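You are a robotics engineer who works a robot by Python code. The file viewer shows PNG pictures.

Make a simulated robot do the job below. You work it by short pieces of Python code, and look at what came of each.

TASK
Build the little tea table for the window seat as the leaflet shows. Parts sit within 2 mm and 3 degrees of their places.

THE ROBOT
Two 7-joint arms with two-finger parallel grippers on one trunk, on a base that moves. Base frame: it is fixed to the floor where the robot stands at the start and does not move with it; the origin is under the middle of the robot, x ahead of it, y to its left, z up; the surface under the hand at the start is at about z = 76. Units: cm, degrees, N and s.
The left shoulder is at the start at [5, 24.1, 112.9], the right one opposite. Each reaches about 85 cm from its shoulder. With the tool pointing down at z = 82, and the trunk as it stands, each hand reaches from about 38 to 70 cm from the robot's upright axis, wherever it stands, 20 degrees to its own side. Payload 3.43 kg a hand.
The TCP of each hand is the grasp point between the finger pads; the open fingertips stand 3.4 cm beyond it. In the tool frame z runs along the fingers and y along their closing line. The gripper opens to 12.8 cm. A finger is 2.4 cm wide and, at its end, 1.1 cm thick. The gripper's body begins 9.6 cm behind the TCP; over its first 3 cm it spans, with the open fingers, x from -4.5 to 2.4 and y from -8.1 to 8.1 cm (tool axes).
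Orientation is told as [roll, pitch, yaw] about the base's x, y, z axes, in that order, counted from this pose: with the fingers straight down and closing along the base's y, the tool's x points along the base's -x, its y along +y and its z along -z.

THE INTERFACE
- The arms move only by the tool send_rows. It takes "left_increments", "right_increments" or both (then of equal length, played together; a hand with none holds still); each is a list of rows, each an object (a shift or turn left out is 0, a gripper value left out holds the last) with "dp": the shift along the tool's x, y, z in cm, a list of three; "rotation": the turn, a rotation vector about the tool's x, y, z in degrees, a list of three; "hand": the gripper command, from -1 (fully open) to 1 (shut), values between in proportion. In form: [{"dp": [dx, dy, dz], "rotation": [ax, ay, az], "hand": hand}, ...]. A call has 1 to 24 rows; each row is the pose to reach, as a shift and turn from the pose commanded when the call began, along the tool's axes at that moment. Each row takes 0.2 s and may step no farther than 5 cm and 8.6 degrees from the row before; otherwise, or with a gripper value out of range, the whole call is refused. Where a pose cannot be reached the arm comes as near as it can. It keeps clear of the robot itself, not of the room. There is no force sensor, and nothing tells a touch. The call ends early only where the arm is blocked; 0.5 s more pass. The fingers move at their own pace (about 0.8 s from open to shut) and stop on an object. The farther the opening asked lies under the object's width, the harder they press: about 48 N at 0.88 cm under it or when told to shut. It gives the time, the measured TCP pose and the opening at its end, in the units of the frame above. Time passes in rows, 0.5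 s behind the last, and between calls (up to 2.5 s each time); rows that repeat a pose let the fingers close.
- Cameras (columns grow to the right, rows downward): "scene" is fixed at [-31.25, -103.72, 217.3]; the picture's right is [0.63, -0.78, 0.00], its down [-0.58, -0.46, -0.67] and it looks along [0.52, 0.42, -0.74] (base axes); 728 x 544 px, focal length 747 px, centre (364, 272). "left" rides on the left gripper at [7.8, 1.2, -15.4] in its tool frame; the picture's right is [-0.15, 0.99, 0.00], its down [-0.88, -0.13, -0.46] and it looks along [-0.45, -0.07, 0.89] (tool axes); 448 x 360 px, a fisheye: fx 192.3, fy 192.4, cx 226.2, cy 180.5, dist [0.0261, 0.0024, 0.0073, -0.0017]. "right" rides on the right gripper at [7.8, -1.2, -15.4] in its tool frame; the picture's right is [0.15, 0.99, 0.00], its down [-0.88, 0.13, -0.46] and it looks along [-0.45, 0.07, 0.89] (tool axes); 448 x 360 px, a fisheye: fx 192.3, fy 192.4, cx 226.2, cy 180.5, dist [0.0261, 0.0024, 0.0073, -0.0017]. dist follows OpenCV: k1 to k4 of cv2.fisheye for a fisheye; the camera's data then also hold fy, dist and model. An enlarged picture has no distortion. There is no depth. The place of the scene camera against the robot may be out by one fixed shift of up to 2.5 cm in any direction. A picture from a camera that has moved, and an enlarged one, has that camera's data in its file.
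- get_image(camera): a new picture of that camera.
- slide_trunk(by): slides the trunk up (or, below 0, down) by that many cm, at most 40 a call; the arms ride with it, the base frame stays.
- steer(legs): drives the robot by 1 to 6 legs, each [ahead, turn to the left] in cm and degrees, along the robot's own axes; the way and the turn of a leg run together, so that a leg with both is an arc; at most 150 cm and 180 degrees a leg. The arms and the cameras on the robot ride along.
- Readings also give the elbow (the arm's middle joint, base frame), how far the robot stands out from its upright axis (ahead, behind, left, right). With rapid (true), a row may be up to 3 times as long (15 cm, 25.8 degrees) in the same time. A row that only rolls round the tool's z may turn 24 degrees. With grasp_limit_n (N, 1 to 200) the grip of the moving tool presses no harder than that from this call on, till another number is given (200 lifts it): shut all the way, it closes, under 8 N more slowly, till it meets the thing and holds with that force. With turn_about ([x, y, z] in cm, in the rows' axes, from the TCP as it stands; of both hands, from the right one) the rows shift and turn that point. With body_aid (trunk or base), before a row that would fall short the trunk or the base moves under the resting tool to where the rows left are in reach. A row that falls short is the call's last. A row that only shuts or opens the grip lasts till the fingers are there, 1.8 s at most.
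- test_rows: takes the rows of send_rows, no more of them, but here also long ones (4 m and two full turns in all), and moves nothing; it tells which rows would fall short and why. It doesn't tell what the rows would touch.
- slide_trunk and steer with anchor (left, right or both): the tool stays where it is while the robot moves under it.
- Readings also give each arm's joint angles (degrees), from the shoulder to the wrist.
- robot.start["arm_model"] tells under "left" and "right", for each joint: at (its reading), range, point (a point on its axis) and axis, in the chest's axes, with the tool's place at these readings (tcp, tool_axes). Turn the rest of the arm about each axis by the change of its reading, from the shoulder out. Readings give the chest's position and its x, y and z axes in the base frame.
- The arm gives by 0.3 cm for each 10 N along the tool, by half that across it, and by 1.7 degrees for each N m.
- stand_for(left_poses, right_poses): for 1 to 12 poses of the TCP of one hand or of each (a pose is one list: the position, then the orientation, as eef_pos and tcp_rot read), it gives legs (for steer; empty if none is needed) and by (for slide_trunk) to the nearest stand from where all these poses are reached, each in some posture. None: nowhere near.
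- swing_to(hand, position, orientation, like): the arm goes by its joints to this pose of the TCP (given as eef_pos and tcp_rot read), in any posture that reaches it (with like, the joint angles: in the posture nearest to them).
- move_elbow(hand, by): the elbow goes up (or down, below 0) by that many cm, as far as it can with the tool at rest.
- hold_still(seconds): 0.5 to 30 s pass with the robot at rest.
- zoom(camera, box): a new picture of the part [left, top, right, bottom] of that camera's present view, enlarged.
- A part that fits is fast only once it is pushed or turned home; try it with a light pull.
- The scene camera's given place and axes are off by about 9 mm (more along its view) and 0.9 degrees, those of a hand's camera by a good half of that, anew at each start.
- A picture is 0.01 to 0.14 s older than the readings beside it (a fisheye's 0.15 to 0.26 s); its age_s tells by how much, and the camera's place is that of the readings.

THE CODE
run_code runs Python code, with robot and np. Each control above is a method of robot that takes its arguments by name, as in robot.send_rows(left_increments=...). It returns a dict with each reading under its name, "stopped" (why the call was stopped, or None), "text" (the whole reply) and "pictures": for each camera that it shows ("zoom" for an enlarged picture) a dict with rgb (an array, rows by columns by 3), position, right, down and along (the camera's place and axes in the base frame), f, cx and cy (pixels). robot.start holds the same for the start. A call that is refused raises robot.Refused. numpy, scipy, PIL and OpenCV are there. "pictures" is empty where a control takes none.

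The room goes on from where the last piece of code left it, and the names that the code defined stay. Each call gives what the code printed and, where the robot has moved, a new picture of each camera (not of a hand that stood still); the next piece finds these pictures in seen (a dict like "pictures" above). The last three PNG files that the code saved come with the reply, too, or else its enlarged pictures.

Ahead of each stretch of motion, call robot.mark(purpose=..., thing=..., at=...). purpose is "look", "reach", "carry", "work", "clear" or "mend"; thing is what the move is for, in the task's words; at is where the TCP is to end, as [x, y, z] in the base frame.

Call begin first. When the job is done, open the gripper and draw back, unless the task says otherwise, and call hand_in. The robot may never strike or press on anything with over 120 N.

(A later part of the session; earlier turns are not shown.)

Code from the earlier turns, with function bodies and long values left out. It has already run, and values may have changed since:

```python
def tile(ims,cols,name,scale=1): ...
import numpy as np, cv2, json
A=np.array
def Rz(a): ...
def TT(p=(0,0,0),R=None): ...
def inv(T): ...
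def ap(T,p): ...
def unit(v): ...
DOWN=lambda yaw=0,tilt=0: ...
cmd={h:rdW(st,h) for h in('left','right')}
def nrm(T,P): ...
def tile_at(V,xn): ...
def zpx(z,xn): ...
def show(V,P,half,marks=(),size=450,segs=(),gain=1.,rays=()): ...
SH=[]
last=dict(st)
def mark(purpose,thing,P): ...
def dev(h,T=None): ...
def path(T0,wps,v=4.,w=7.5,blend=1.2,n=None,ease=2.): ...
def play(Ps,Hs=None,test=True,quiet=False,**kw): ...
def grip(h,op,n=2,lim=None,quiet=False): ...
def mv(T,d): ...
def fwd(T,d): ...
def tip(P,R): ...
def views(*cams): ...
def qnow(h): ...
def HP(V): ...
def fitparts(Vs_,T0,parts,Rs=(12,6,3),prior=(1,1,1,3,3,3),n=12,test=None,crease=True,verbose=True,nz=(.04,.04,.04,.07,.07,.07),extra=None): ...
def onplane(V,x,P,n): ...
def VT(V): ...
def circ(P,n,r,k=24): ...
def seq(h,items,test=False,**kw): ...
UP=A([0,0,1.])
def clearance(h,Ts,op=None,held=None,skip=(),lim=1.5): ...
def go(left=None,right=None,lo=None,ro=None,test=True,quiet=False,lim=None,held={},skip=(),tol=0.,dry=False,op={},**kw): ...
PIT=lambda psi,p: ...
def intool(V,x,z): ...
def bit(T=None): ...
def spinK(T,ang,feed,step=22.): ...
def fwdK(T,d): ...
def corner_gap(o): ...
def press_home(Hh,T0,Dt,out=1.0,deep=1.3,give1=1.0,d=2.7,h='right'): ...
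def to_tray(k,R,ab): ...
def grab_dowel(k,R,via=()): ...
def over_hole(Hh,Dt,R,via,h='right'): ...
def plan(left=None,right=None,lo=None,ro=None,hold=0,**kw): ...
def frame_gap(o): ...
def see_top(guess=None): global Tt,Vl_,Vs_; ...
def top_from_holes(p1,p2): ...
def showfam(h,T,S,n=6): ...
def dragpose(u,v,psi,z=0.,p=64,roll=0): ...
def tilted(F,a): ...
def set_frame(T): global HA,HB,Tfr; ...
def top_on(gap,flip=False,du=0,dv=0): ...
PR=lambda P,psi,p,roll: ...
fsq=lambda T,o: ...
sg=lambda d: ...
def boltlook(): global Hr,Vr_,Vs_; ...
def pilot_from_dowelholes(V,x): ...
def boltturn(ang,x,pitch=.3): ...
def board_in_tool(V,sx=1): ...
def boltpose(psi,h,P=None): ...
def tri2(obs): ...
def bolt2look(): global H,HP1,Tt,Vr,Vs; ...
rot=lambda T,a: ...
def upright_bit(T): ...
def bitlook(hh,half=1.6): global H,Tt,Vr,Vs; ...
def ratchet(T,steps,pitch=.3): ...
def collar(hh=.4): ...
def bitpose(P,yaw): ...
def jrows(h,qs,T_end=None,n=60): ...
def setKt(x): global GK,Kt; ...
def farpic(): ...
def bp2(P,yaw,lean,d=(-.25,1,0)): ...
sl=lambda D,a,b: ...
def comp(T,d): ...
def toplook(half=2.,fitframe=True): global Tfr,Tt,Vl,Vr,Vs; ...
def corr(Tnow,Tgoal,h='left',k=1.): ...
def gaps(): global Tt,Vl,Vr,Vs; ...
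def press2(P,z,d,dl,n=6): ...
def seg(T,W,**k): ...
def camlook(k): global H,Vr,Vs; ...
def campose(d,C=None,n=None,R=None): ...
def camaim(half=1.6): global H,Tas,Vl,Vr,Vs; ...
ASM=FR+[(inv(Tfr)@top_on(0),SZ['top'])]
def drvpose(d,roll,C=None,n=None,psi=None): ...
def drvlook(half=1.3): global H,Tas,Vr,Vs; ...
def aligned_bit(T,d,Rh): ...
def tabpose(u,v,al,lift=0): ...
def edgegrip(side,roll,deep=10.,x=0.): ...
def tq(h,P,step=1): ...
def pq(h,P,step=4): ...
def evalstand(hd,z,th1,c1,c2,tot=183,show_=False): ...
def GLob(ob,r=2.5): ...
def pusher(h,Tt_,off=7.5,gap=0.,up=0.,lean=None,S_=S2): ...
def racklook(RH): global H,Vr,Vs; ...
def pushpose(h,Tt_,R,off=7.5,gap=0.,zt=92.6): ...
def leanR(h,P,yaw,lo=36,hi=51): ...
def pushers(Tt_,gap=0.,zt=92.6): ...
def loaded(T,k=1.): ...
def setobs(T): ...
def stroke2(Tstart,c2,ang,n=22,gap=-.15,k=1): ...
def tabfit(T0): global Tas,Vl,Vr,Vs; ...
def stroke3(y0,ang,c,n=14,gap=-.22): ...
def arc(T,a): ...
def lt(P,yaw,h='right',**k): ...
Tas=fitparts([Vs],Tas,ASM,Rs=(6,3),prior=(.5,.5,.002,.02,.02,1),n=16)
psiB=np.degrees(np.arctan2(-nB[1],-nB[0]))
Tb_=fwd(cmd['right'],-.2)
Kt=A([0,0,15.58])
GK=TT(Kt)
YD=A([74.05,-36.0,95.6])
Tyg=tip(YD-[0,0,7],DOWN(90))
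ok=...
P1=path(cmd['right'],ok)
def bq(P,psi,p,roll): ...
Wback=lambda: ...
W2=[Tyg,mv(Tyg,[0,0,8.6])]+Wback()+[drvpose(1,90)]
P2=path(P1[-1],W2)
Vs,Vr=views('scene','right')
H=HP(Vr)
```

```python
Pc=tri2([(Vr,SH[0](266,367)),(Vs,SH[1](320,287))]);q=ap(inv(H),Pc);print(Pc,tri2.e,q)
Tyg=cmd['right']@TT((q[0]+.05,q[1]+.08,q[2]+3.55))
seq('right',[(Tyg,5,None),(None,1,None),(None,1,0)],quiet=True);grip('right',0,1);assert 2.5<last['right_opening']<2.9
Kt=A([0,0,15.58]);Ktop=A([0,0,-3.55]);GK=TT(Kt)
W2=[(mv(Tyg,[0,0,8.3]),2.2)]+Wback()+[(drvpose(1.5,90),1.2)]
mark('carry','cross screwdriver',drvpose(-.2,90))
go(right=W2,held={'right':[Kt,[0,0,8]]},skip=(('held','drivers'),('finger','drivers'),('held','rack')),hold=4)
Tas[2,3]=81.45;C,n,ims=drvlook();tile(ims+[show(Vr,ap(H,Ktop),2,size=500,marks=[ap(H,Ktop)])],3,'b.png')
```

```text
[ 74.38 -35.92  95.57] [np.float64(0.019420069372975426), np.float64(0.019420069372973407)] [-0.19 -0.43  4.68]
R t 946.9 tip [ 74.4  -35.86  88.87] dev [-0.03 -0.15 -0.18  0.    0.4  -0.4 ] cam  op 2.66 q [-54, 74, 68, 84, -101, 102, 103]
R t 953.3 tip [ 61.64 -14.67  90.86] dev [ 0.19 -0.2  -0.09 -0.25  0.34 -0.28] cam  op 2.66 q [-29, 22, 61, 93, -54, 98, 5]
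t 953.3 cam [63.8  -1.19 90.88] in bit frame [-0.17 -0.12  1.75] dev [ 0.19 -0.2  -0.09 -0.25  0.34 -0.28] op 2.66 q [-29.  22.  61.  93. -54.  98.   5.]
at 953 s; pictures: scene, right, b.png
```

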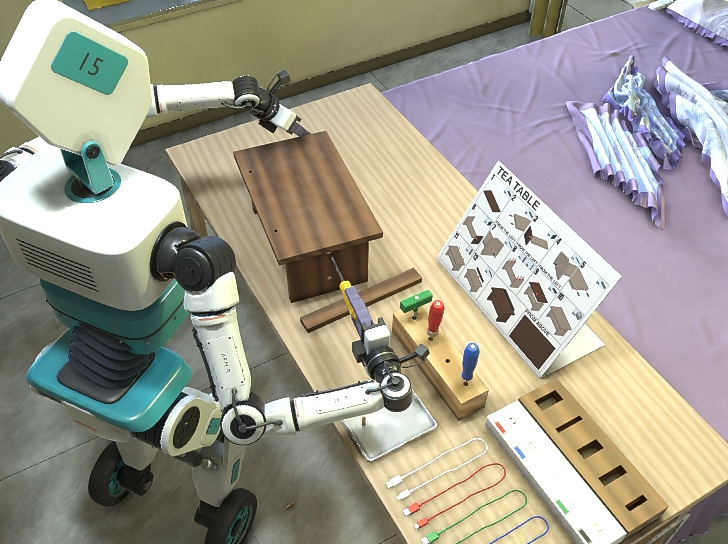

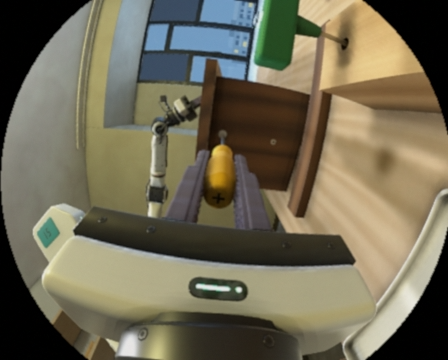

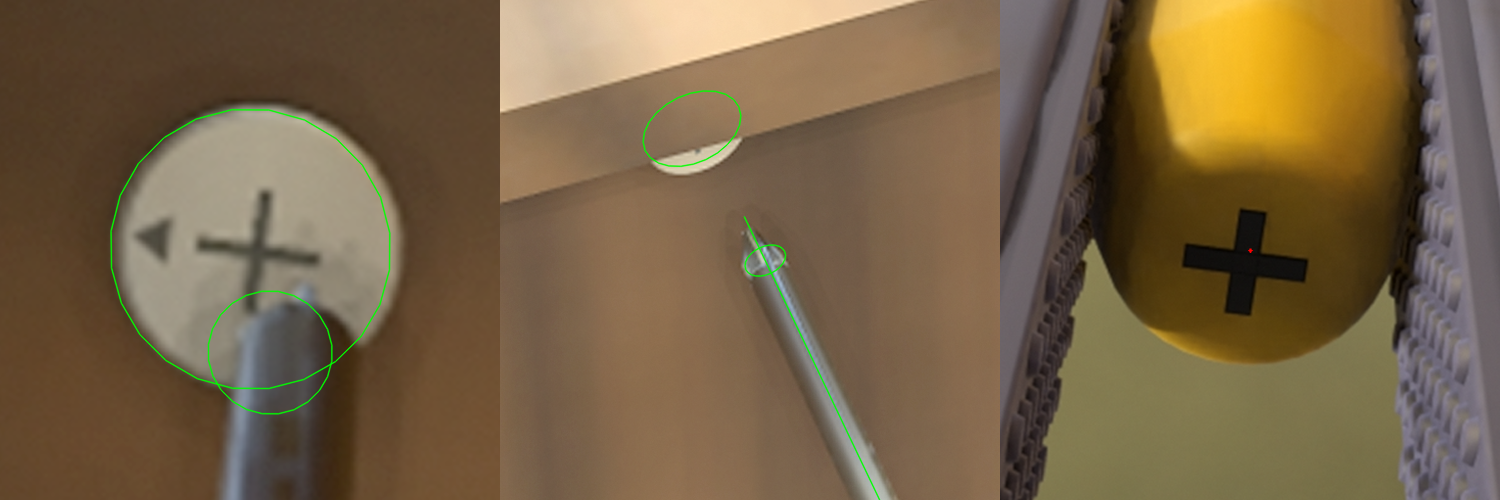

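```python
Ktop=intool(Vr,SH[2](245,263),-3.55);setKt(SH[0](298,359));print(Ktop)
B=bit(H);Cc=onplane(Vr,SH[0](258,251),C+.08*n,n);e=Cc-B[:3,3];print(e,B[:3,2],-n)
T0=mv(aligned_bit(cmd['right'],-n,B),e+.45*n);Tst=fwdK(T0,1.05)
t=tq('right',[T0,Tst]+spinK(Tst,188,0,8));print(t)
if 'every' in t:
    seq('right',[(T0,4,None),(None,2,None)],quiet=True)
    C,n,ims=drvlook(1.1);tile(ims,2,'b.png')
```

```text
Kt [-0.01  0.15 15.58]
[-0.13 -0.02 -3.55]
[0.13 1.67 0.22] [ 0.17  0.99 -0.01] [ 0.16  0.99 -0.  ]
every row is in reach
t 954.6 cam [63.79 -1.2  90.89] in bit frame [ 0.06 -0.06  0.46] dev [-0.08 -0.08 -0.17 -0.14  0.43 -0.2 ] op 2.66 q [-29.  21.  60.  94. -54.  97.   6.]
at 955 s; pictures: scene, right, b.png
```

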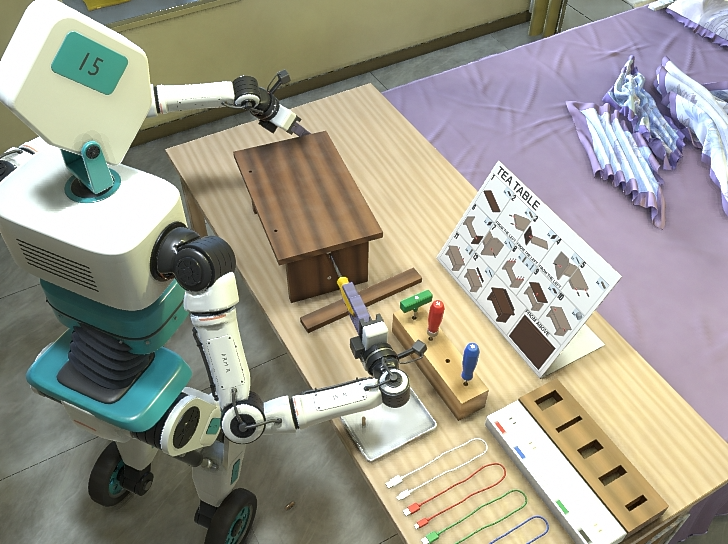

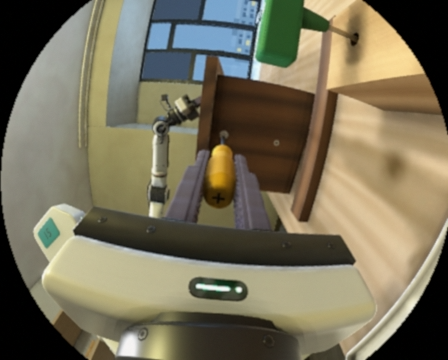

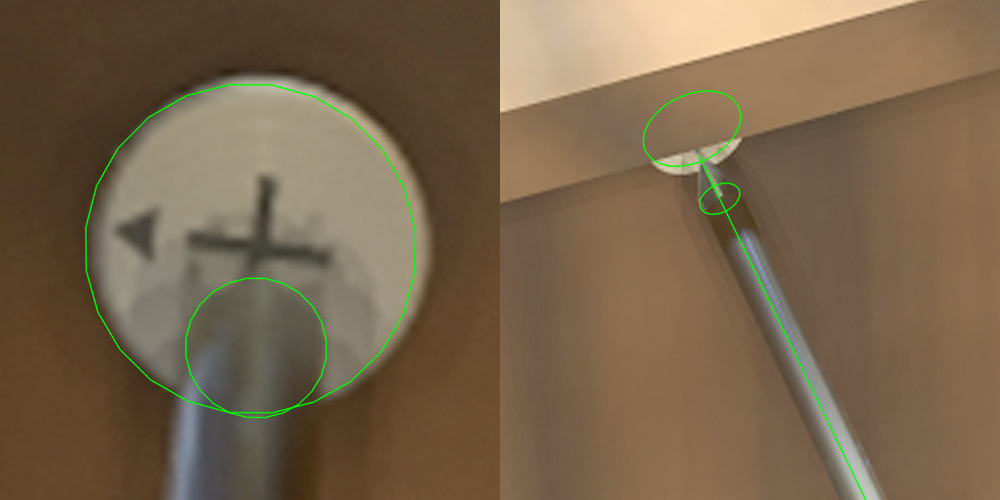

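```python
import inspect
import os
print(os.getcwd(), os.listdir('.')[:50])
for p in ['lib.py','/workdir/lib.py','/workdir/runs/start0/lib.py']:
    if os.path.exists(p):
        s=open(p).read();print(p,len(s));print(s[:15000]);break
```

```text
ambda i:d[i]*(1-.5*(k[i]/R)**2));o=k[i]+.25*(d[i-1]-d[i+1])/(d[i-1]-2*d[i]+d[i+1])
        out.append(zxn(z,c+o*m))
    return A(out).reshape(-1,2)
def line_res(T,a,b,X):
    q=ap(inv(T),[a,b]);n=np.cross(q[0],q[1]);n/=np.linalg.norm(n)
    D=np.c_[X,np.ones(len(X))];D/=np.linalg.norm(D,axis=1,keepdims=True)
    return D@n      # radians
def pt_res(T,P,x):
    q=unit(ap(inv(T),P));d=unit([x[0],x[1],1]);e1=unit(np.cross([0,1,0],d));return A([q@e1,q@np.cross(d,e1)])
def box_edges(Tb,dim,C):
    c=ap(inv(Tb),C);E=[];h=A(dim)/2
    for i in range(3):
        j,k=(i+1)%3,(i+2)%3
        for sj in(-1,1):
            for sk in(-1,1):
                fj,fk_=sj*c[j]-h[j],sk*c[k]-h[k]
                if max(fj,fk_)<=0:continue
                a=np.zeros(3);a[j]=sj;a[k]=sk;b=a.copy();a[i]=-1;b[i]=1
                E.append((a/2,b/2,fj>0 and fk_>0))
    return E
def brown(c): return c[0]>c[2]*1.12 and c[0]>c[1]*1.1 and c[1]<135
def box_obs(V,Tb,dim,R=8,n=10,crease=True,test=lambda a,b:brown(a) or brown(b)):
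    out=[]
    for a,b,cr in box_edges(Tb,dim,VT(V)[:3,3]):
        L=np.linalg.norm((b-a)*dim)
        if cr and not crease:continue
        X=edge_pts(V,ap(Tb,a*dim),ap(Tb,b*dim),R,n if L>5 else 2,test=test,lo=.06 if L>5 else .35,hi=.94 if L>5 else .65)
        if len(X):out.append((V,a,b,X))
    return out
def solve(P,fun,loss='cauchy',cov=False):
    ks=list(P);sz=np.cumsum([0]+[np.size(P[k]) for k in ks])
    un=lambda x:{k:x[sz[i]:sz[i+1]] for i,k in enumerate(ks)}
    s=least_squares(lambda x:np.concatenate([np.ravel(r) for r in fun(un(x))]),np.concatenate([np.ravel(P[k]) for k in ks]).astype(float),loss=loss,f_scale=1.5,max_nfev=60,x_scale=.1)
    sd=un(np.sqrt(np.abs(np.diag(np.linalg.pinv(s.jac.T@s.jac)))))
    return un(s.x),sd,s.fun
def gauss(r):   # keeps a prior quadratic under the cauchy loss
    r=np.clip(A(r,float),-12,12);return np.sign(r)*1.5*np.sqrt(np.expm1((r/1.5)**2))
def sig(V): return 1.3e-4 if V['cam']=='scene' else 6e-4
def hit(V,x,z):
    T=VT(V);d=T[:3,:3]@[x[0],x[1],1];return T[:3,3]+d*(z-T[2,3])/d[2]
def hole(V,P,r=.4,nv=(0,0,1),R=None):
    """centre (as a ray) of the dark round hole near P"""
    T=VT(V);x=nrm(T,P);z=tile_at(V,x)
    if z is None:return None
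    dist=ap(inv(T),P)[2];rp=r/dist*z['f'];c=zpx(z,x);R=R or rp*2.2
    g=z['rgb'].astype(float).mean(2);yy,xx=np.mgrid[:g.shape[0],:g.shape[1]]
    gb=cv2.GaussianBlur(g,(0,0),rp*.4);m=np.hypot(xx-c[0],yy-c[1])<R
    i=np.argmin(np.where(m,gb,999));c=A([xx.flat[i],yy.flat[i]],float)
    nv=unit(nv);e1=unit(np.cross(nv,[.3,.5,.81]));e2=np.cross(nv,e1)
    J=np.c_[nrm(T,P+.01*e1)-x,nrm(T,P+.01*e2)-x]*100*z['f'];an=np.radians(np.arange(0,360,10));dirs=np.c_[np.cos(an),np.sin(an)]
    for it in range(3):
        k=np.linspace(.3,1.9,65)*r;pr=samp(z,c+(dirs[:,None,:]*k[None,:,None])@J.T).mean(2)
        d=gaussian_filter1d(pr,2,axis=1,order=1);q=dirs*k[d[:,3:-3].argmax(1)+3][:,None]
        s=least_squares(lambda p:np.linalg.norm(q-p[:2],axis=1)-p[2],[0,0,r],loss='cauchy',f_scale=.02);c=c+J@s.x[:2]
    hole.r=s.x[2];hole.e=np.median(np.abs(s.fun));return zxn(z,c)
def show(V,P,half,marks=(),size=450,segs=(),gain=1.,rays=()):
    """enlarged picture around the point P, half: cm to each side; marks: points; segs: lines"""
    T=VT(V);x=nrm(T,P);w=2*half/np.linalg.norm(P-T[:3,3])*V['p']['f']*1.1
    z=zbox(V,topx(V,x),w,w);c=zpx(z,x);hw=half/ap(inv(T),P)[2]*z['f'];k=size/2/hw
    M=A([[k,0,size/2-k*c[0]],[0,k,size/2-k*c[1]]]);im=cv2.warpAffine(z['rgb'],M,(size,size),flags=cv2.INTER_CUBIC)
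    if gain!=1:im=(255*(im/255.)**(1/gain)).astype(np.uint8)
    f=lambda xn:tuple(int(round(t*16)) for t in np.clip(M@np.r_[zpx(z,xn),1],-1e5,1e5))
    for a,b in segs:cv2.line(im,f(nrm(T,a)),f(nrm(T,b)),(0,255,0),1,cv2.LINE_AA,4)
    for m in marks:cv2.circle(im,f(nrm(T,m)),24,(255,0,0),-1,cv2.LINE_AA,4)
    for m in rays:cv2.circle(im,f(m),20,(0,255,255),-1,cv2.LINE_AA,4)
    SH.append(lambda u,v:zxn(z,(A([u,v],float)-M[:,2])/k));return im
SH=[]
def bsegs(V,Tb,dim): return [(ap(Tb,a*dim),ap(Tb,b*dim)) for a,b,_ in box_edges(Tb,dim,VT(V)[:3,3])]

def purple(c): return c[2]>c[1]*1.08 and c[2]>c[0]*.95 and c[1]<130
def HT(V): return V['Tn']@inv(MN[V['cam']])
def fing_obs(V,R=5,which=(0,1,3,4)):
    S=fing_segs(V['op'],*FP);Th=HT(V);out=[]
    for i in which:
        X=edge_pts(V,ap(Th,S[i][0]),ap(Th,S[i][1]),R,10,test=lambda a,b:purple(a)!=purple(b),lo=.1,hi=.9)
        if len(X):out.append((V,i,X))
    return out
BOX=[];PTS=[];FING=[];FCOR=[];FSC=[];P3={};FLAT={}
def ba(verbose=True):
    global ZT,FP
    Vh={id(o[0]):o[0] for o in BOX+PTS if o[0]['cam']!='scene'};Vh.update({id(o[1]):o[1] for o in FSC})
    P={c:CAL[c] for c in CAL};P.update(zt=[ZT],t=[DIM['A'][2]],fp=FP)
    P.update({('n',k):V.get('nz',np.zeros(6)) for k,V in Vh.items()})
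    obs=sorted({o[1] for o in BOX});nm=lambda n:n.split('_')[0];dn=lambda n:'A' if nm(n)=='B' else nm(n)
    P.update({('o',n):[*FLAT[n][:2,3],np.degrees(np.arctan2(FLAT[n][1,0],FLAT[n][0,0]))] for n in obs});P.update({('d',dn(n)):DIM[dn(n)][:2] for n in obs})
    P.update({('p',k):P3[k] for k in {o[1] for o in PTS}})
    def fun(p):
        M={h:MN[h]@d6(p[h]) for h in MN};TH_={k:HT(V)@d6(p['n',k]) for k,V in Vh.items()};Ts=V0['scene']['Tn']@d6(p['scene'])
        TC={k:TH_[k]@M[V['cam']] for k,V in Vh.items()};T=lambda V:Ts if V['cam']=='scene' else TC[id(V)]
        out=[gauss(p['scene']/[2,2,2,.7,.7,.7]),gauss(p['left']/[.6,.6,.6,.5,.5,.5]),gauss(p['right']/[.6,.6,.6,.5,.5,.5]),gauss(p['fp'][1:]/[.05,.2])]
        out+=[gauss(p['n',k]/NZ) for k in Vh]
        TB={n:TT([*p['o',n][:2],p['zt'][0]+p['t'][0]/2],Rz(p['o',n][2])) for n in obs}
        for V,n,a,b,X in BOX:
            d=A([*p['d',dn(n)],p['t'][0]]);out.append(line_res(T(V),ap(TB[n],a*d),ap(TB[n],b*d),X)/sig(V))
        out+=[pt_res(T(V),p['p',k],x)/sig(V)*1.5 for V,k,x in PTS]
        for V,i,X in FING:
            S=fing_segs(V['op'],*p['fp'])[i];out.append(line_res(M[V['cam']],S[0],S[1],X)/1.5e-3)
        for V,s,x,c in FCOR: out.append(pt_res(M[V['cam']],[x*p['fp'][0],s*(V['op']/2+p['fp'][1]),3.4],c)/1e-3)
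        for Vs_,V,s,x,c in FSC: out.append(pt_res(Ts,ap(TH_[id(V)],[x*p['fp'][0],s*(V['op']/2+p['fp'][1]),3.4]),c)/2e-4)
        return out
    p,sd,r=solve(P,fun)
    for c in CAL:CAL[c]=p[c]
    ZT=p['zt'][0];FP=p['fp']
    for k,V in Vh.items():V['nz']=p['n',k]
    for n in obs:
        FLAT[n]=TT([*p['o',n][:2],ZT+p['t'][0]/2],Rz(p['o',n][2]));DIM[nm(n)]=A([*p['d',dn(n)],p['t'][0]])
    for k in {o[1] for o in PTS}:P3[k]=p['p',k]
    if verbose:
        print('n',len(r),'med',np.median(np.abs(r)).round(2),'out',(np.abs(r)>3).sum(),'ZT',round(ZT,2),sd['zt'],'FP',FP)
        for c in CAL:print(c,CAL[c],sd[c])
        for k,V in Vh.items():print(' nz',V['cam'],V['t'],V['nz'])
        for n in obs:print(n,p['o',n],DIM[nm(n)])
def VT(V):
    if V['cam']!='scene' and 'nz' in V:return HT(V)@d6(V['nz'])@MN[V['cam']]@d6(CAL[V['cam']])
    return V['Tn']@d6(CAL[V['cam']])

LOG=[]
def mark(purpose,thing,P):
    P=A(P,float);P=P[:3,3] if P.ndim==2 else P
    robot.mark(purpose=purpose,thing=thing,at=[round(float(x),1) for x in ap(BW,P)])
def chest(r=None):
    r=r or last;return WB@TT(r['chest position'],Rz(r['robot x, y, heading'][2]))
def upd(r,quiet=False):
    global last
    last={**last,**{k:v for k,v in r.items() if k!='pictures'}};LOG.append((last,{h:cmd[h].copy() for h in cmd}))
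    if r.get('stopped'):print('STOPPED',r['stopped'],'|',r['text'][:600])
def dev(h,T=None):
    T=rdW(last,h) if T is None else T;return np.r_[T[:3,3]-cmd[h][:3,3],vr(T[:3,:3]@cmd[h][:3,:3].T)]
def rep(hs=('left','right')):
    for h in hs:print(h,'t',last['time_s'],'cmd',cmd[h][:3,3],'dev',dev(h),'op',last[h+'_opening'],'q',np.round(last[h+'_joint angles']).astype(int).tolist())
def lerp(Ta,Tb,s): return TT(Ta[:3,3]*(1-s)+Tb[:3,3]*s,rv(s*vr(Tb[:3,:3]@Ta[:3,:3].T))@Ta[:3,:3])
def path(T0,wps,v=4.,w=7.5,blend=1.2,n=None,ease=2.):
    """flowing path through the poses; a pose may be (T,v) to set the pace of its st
at 955 s; pictures: none, as the robot has not moved
```

View /workdir/runs/start0/leaflet.png

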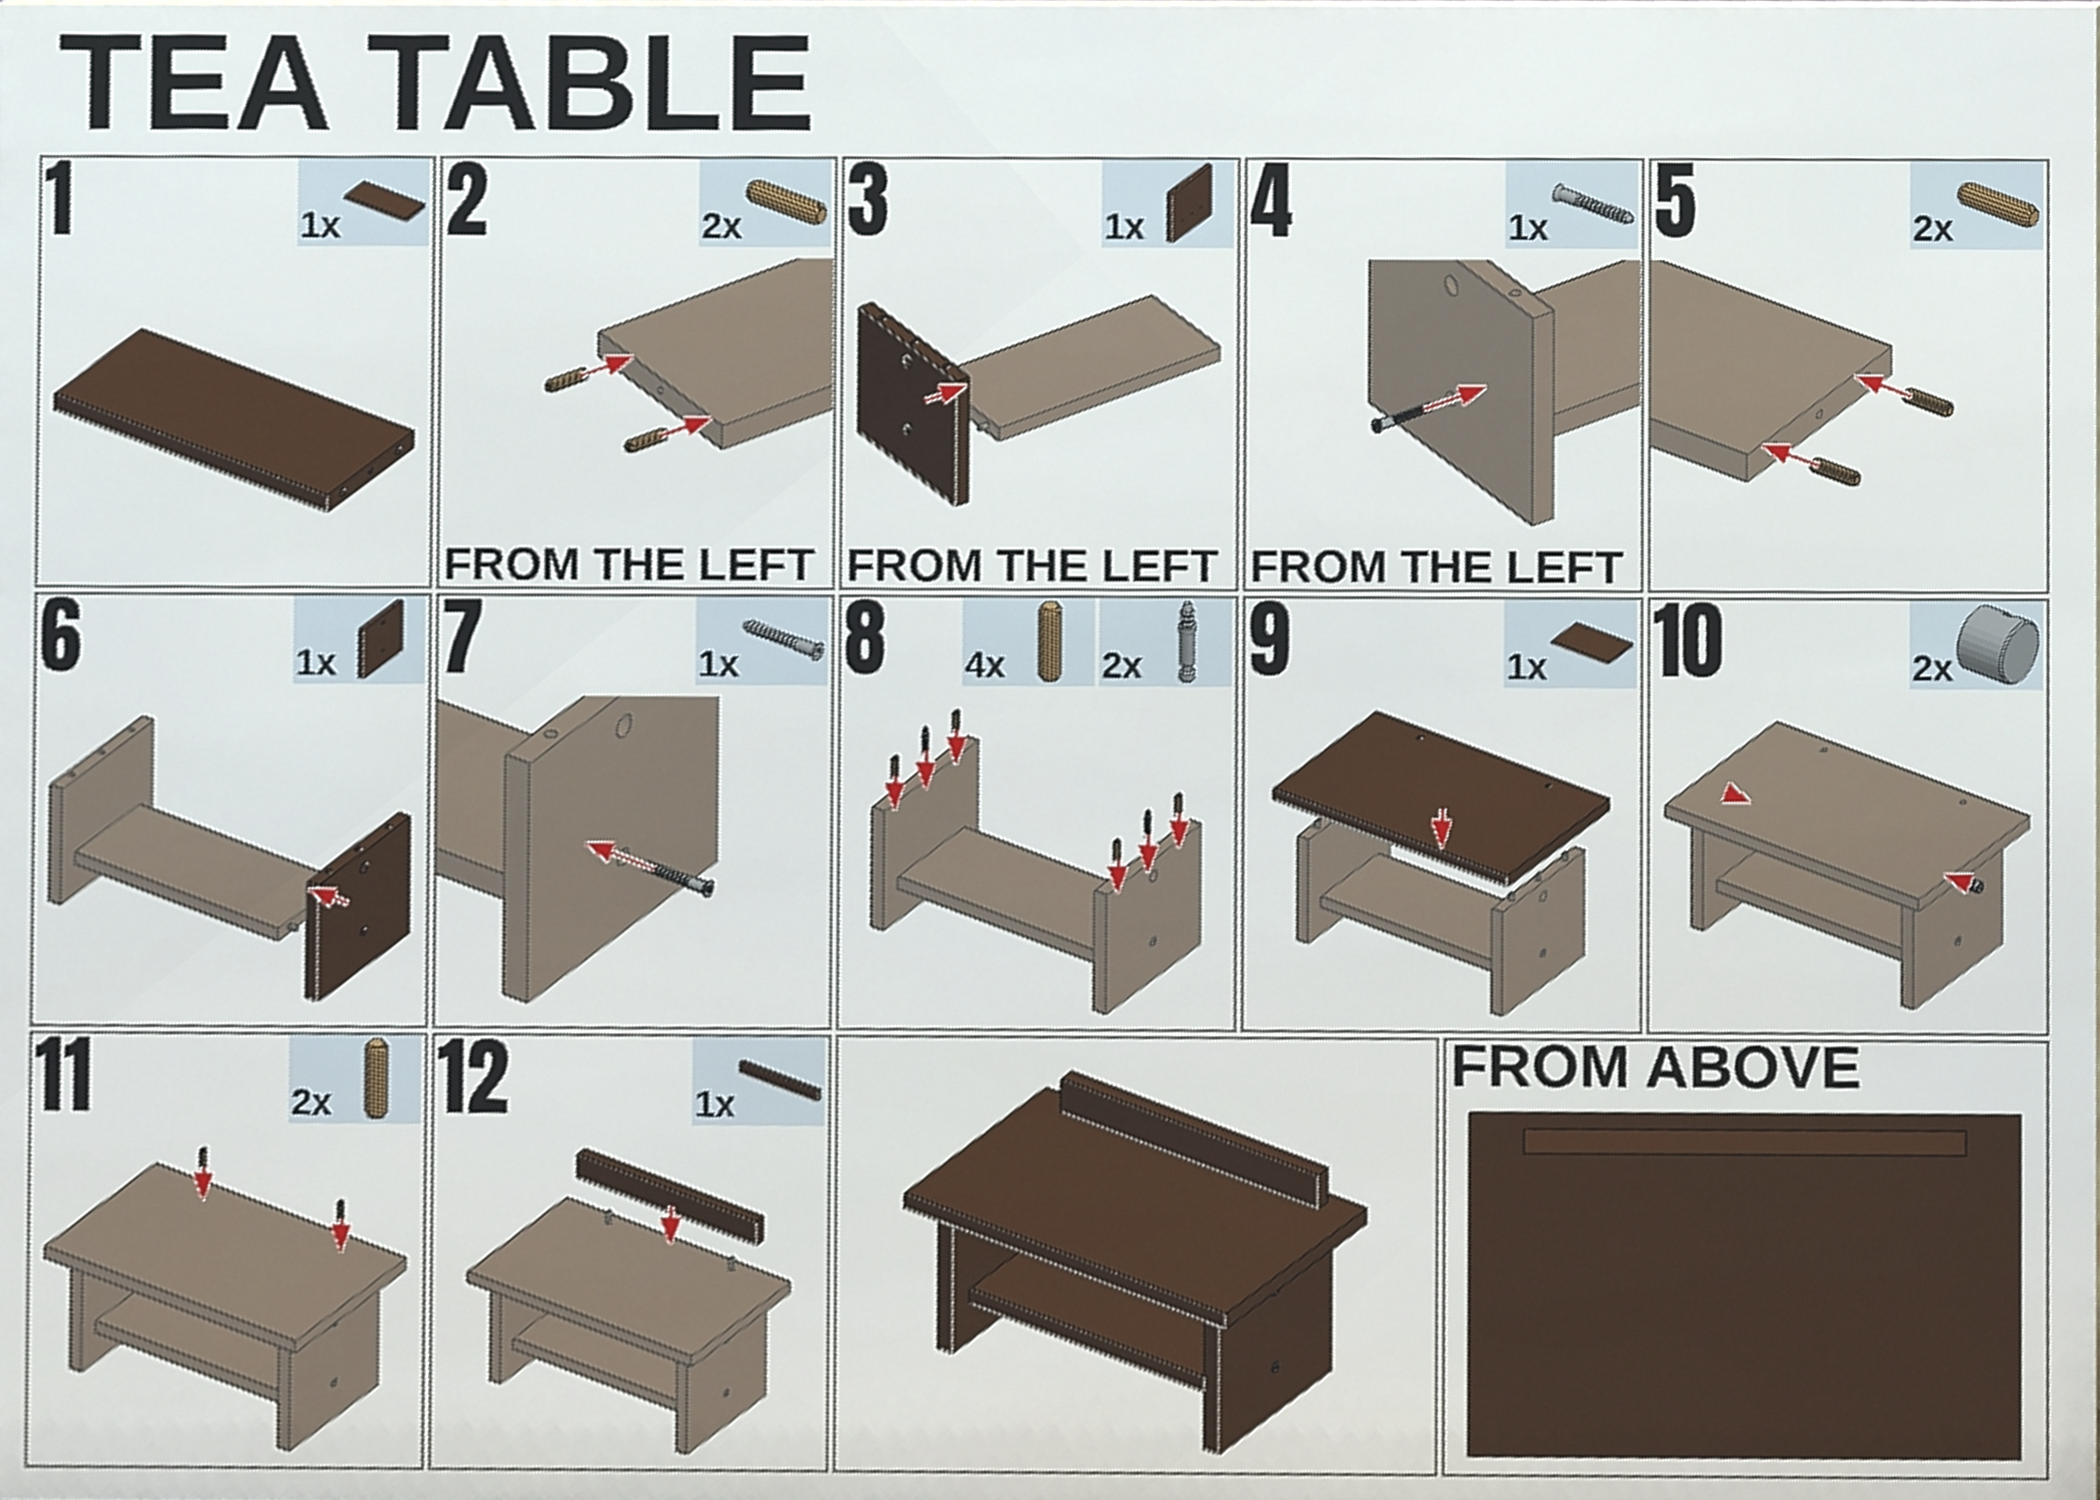

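```python
LIB=s
B=bit(H);Cc=onplane(Vr,SH[0](260,249),C+.1*n,n);e=ap(inv(B),Cc);print(e)
eA=e.copy()
C,n,ims=drvlook(1.1)
tile(ims,2,'b.png')
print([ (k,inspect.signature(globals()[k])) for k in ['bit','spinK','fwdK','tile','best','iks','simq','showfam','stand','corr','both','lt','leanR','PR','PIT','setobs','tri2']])
```

```text
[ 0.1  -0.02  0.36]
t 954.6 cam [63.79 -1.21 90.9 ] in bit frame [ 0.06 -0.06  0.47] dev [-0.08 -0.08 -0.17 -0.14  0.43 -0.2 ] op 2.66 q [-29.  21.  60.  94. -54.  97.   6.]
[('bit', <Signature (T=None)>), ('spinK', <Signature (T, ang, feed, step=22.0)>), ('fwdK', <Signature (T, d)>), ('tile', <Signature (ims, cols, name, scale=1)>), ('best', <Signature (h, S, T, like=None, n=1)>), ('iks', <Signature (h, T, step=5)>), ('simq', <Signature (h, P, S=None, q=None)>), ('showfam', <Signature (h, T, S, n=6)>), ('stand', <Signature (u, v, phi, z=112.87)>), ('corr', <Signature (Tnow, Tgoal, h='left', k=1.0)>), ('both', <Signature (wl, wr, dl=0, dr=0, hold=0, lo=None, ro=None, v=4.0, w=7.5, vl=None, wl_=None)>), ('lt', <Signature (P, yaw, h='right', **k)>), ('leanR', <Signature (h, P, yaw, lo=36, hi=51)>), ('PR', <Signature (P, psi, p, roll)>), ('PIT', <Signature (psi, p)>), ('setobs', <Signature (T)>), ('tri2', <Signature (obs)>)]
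at 955 s; pictures: b.png
```

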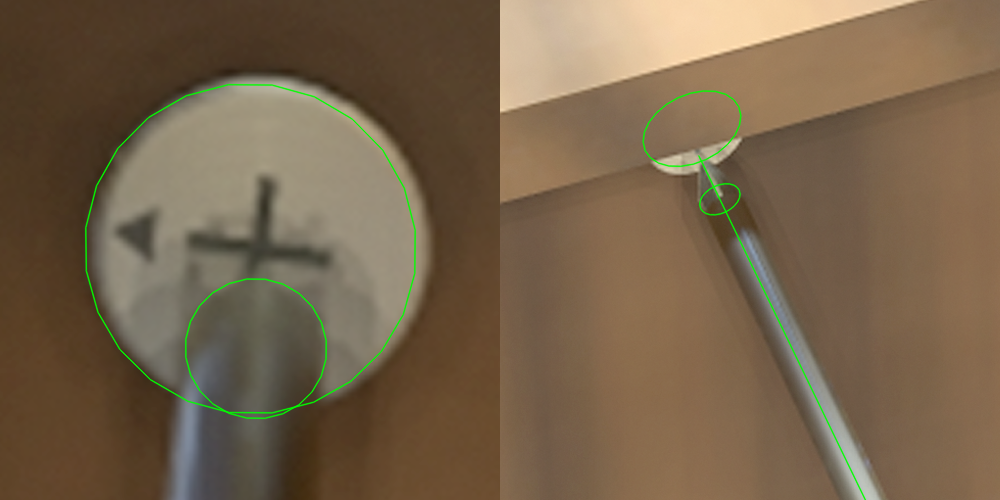

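```python
e=eA
T0=mv(cmd['right'],bit()[:3,:3]@[.8*e[0],e[1],0]);T1=fwdK(T0,e[2]+.6)
mark('work','cam',T1)
P=[T0,fwdK(T0,e[2]),fwdK(T0,e[2]+.35),T1,T1]
play({'right':P},quiet=True)
C,n,ims=drvlook(1.1);print(dev('right',H), (bit(H)[:3,3]-C)@n)
tile(ims,2,'b.png')
```

```text
t 955.8 cam [63.79 -1.21 90.91] in bit frame [ 0.   -0.05 -0.25] dev [-0.06 -0.49 -0.15 -0.04  0.41 -0.2 ] op 2.66 q [-28.  21.  59.  95. -54.  96.   6.]
[-0.01 -0.49 -0.01 -0.27  0.51  0.04] -0.2485128570719891
at 956 s; pictures: scene, right, b.png
```

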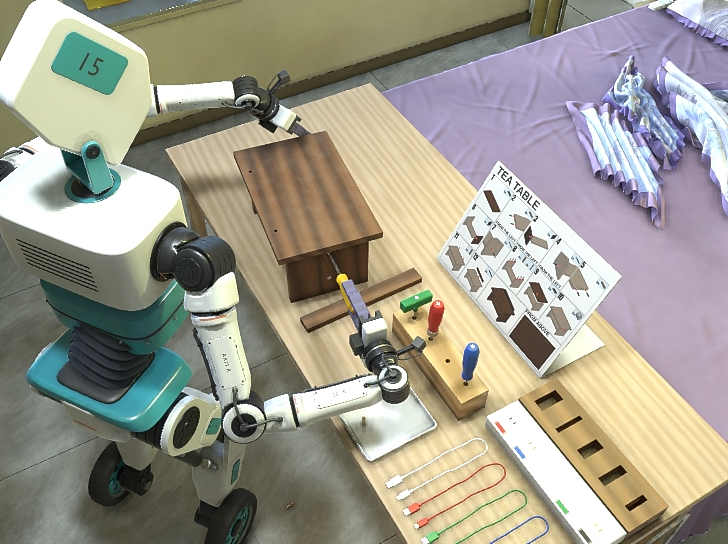

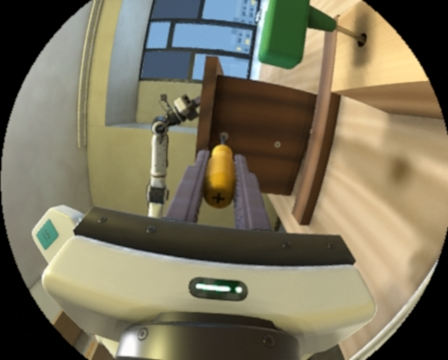

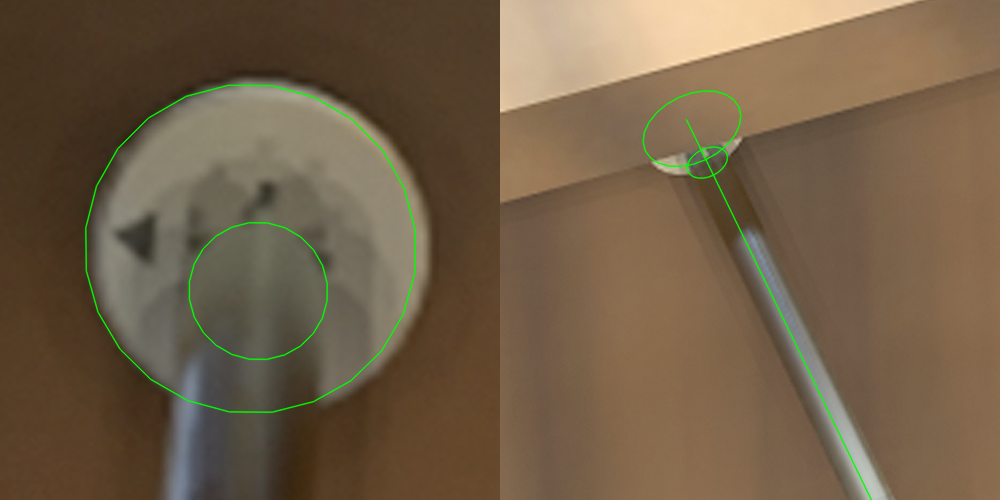

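```python
P=spinK(cmd['right'],160,0,12);print(tq('right',P),clearance('right',P))
play({'right':P+[P[-1]]},quiet=True)
C,n,ims=drvlook(1.1);print(dev('right',H), (bit(H)[:3,3]-C)@n)
tile(ims,2,'b.png')
```

```text
every row is in reach {}
t 959.3 cam [63.79 -1.22 90.92] in bit frame [ 0.03  0.04 -0.22] dev [ 0.09 -0.42 -0.22  0.1   0.08  0.04] op 2.66 q [-56.  39.  44.  96. -25.  76. 142.]
[-0.01 -0.52 -0.05 -0.07 -0.11 -0.08] -0.22369095963096985
at 959 s; pictures: scene, right, b.png
```

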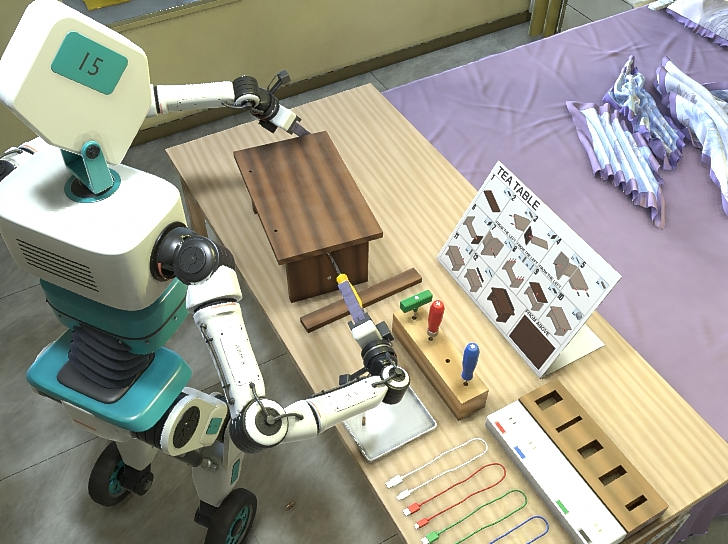

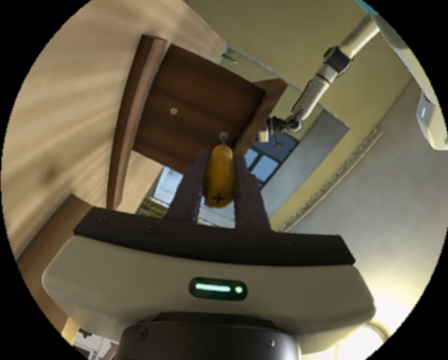

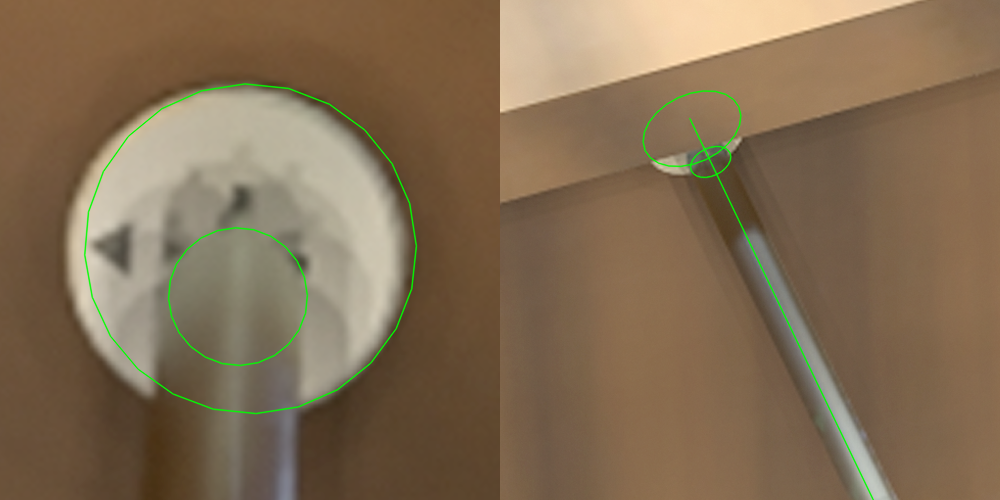

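```python
P=spinK(cmd['right'],26,0,8);print(tq('right',P),clearance('right',P))
play({'right':P+[P[-1]]},quiet=True)
C,n,ims=drvlook(1.1);print(dev('right',H), (bit(H)[:3,3]-C)@n)
tile(ims,2,'b.png')
```

```text
every row is in reach {}
t 960.9 cam [63.82 -1.08 90.92] in bit frame [ 0.06 -0.01  0.01] dev [ 0.1  -0.45 -0.17  0.12  0.29 -0.1 ] op 2.65 q [-62.  44.  42.  96. -18.  73. 162.]
[ 0.04 -0.62 -0.02 -0.03  0.27  0.04] 0.009029069695457151
at 961 s; pictures: scene, right, b.png
```

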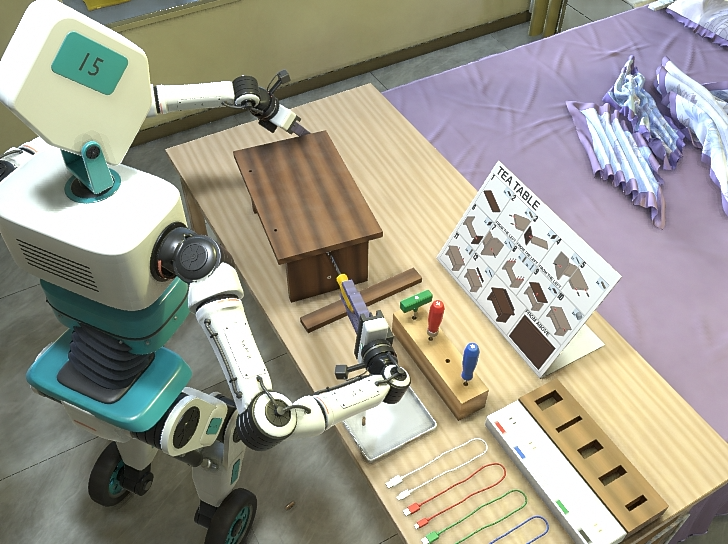

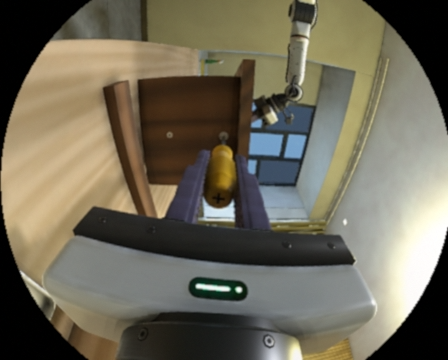

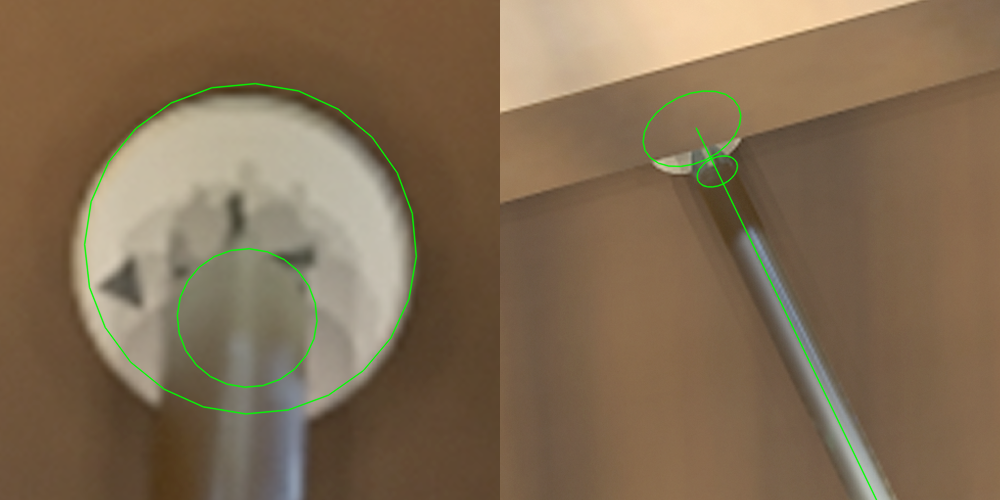

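```python
T0=cmd['right'];P=spinK(T0,-16,0,8);P2=[fwdK(P[-1],x) for x in(.3,.6,.8,.8)]
play({'right':P+P2},quiet=True)
C,n,ims=drvlook(1.1);print(dev('right',H), (bit(H)[:3,3]-C)@n,dev('left'))
tile(ims,2,'b.png')
```

```text
t 962.6 cam [63.83 -1.05 90.93] in bit frame [ 0.04 -0.01 -0.27] dev [ 0.07 -0.92 -0.21  0.4   0.24  0.02] op 2.65 q [-58.  41.  43.  97. -22.  74. 150.]
[-0.07 -1.09 -0.02  0.06  0.25 -0.03] -0.27475176344029034 [ 0.28  0.4  -0.13  0.69 -0.03  0.41]
at 963 s; pictures: scene, right, b.png
```

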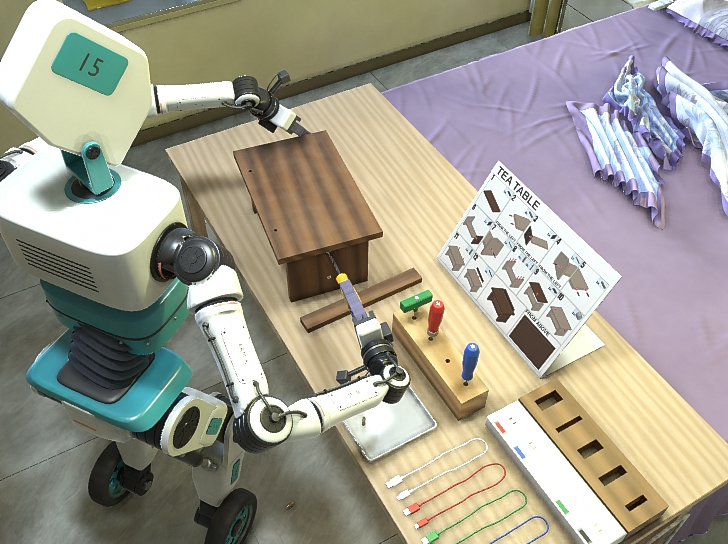

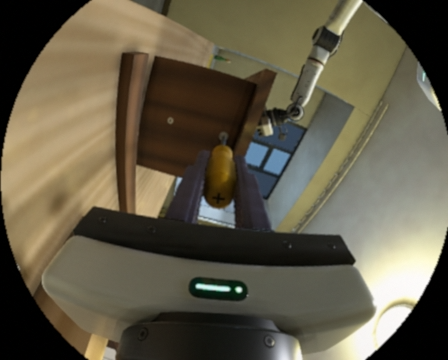

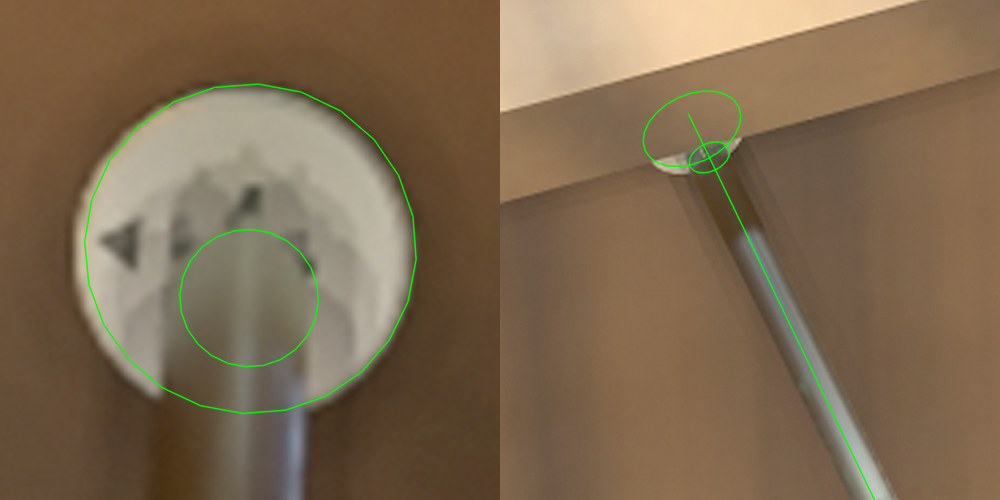

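```python
P=spinK(cmd['right'],16,0,6);print(tq('right',P))
play({'right':P+[P[-1]]},quiet=True)
C,n,ims=drvlook(1.1);print(dev('right',H), (bit(H)[:3,3]-C)@n,dev('left'))
tile(ims,2,'b.png')
```

```text
every row is in reach
t 964.1 cam [63.86 -0.83 90.93] in bit frame [ 0.04 -0.09 -0.5 ] dev [-0.02 -0.73 -0.12  0.13 -0.83 -0.02] op 2.65 q [-60.  44.  42.  96. -19.  73. 162.]
[-0.01 -0.65  0.05 -0.1  -0.71 -0.1 ] -0.497929499218352 [ 0.22  0.53 -0.11  0.58  0.05  0.24]
at 964 s; pictures: scene, right, b.png
```

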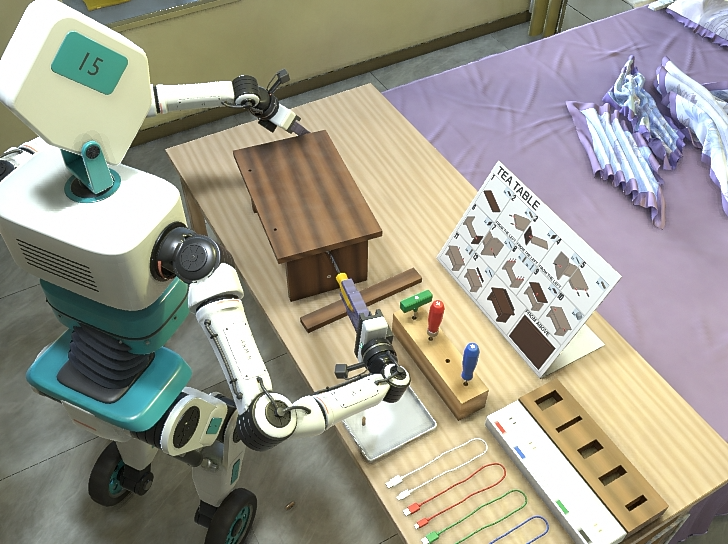

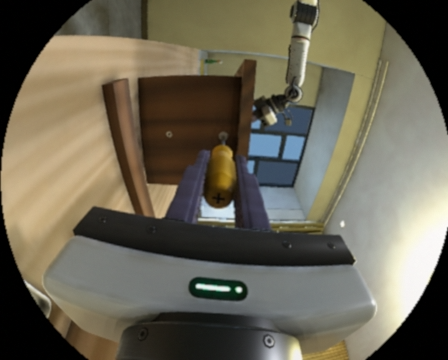

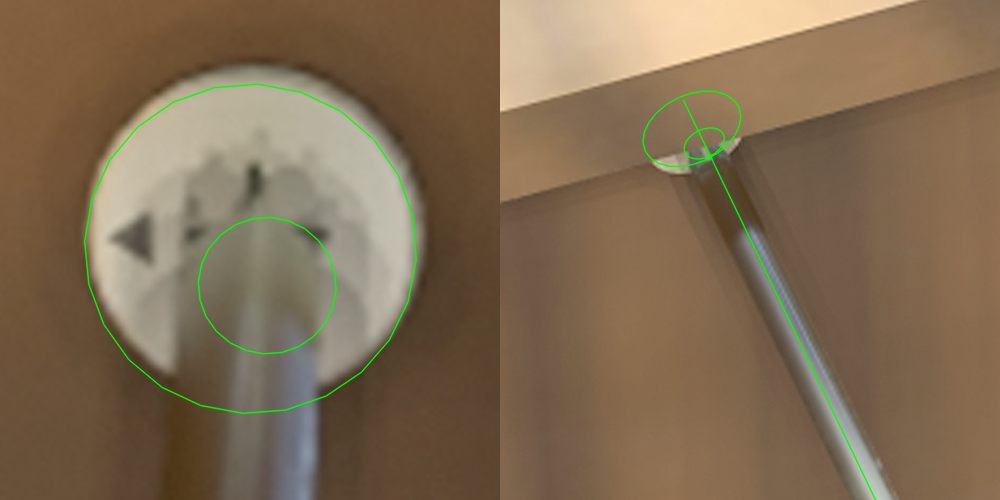

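```python
def faceview(V,C,n,half=1.0,size=400,gain=1.3):
    """the face seen square on from outside, up is up"""
    T=VT(V);z=tile_at(V,nrm(T,C));r=unit(np.cross(UP,n));k=np.linspace(-half,half,size)
    Pg=C+k[None,:,None]*r-k[:,None,None]*UP;px=zpx(z,nrm(T,Pg)).astype(np.float32)
    im=cv2.remap(z['rgb'],px[...,0],px[...,1],cv2.INTER_CUBIC);return (255*(im/255.)**(1/gain)).astype(np.uint8)
Vs,Vr,Vl=views('scene','right','left');H=HP(Vr)
Tas=fitparts([Vs,Vr],Tas,ASM,Rs=(8,4,3),prior=(.2,.2,.01,.05,.05,.4),n=16,nz=(.1,.1,.1,.2,.2,.2),verbose=False)
CA_=ap(Tas,[17.45,0,9.4]);CB_=ap(Tas,[-17.45,0,9.4])
print(CA_,CB_,VT(Vl)[:3,3],ap(inv(VT(Vl)),CB_))
ims=[faceview(Vr,CA_,Tas[:3,0],size=500),faceview(Vl,CB_,-Tas[:3,0],size=500)]
tile(ims+[cv2.resize(robot.get_image(camera='left')['pictures']['left']['rgb'],(500,500))],3,'b.png')
```

```text
[63.86 -0.83 90.94] [69.37 33.63 90.9 ] [ 72.73  35.62 111.21] [ 2.11  7.32 19.23]
at 964 s; pictures: b.png
```

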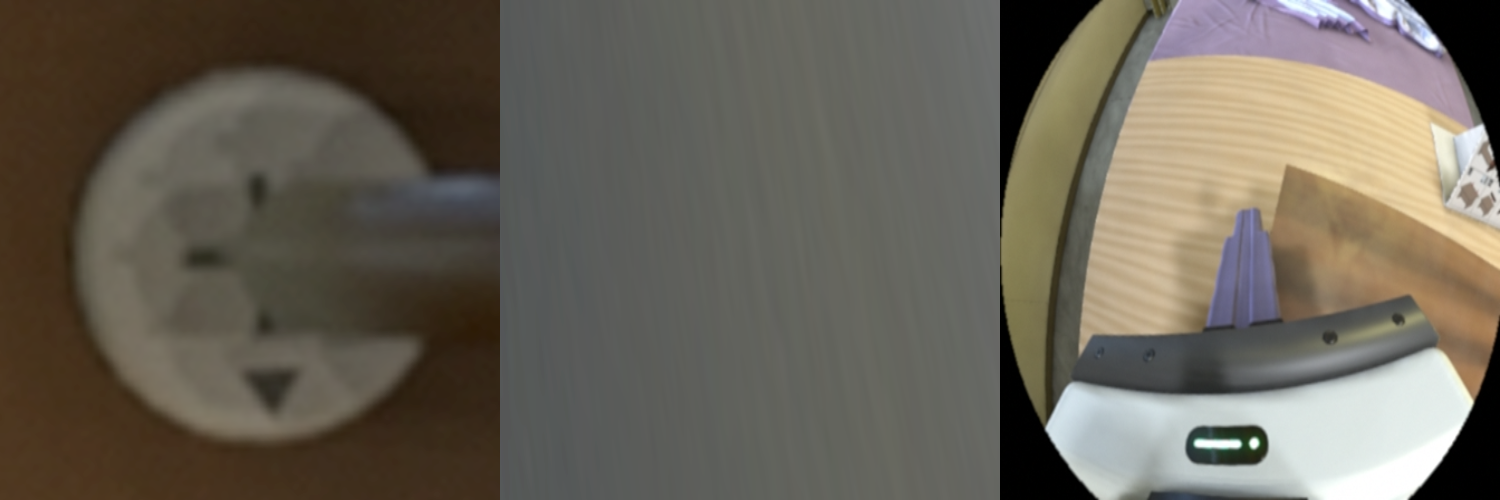

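```python
T0=cmd['right'];Pb=[fwdK(spinK(T0,-4,0,8)[-1],.45),fwdK(spinK(T0,-4,0,8)[-1],.8)];P=Pb+spinK(Pb[-1],14,0.1,5);print(tq('right',P))
play({'right':P+[P[-1]]},quiet=True)
Vs,Vr=views('scene','right')
Tas=fitparts([Vs,Vr],Tas,ASM,Rs=(12,8,4,3),prior=(.5,.5,.01,.05,.05,1),n=16,nz=(.1,.1,.1,.2,.2,.2),verbose=True);H=HP(Vr)
CA_=ap(Tas,[17.45,0,9.4]);print(dev('right',H),(bit(H)[:3,3]-CA_)@Tas[:3,0],dev('left'),qnow('right'))
tile([faceview(Vr,CA_,Tas[:3,0],size=500),show(Vr,CA_,1.1,size=500,gain=1.3)],2,'b.png')
```

```text
every row is in reach
fit [('scene', 120), ('right', 58)] in 142 med 0.76 pos [66.47 16.39 81.52] d [-0.14 -0.01  0.    0.18  0.05 -0.1 ] sd [0.01 0.02 0.01 0.05 0.04 0.02] [ 0.07  0.05 -0.15 -0.04  0.01 -0.77]
[-0.15 -1.1  -0.04 -0.02 -0.53 -0.59] -0.985395371141696 [ 0.29  1.4  -0.16  1.09 -0.01  0.92] [-63.3  45.6  40.9  97.9 -15.4  70.2 170.1]
at 966 s; pictures: scene, right, left, b.png
```

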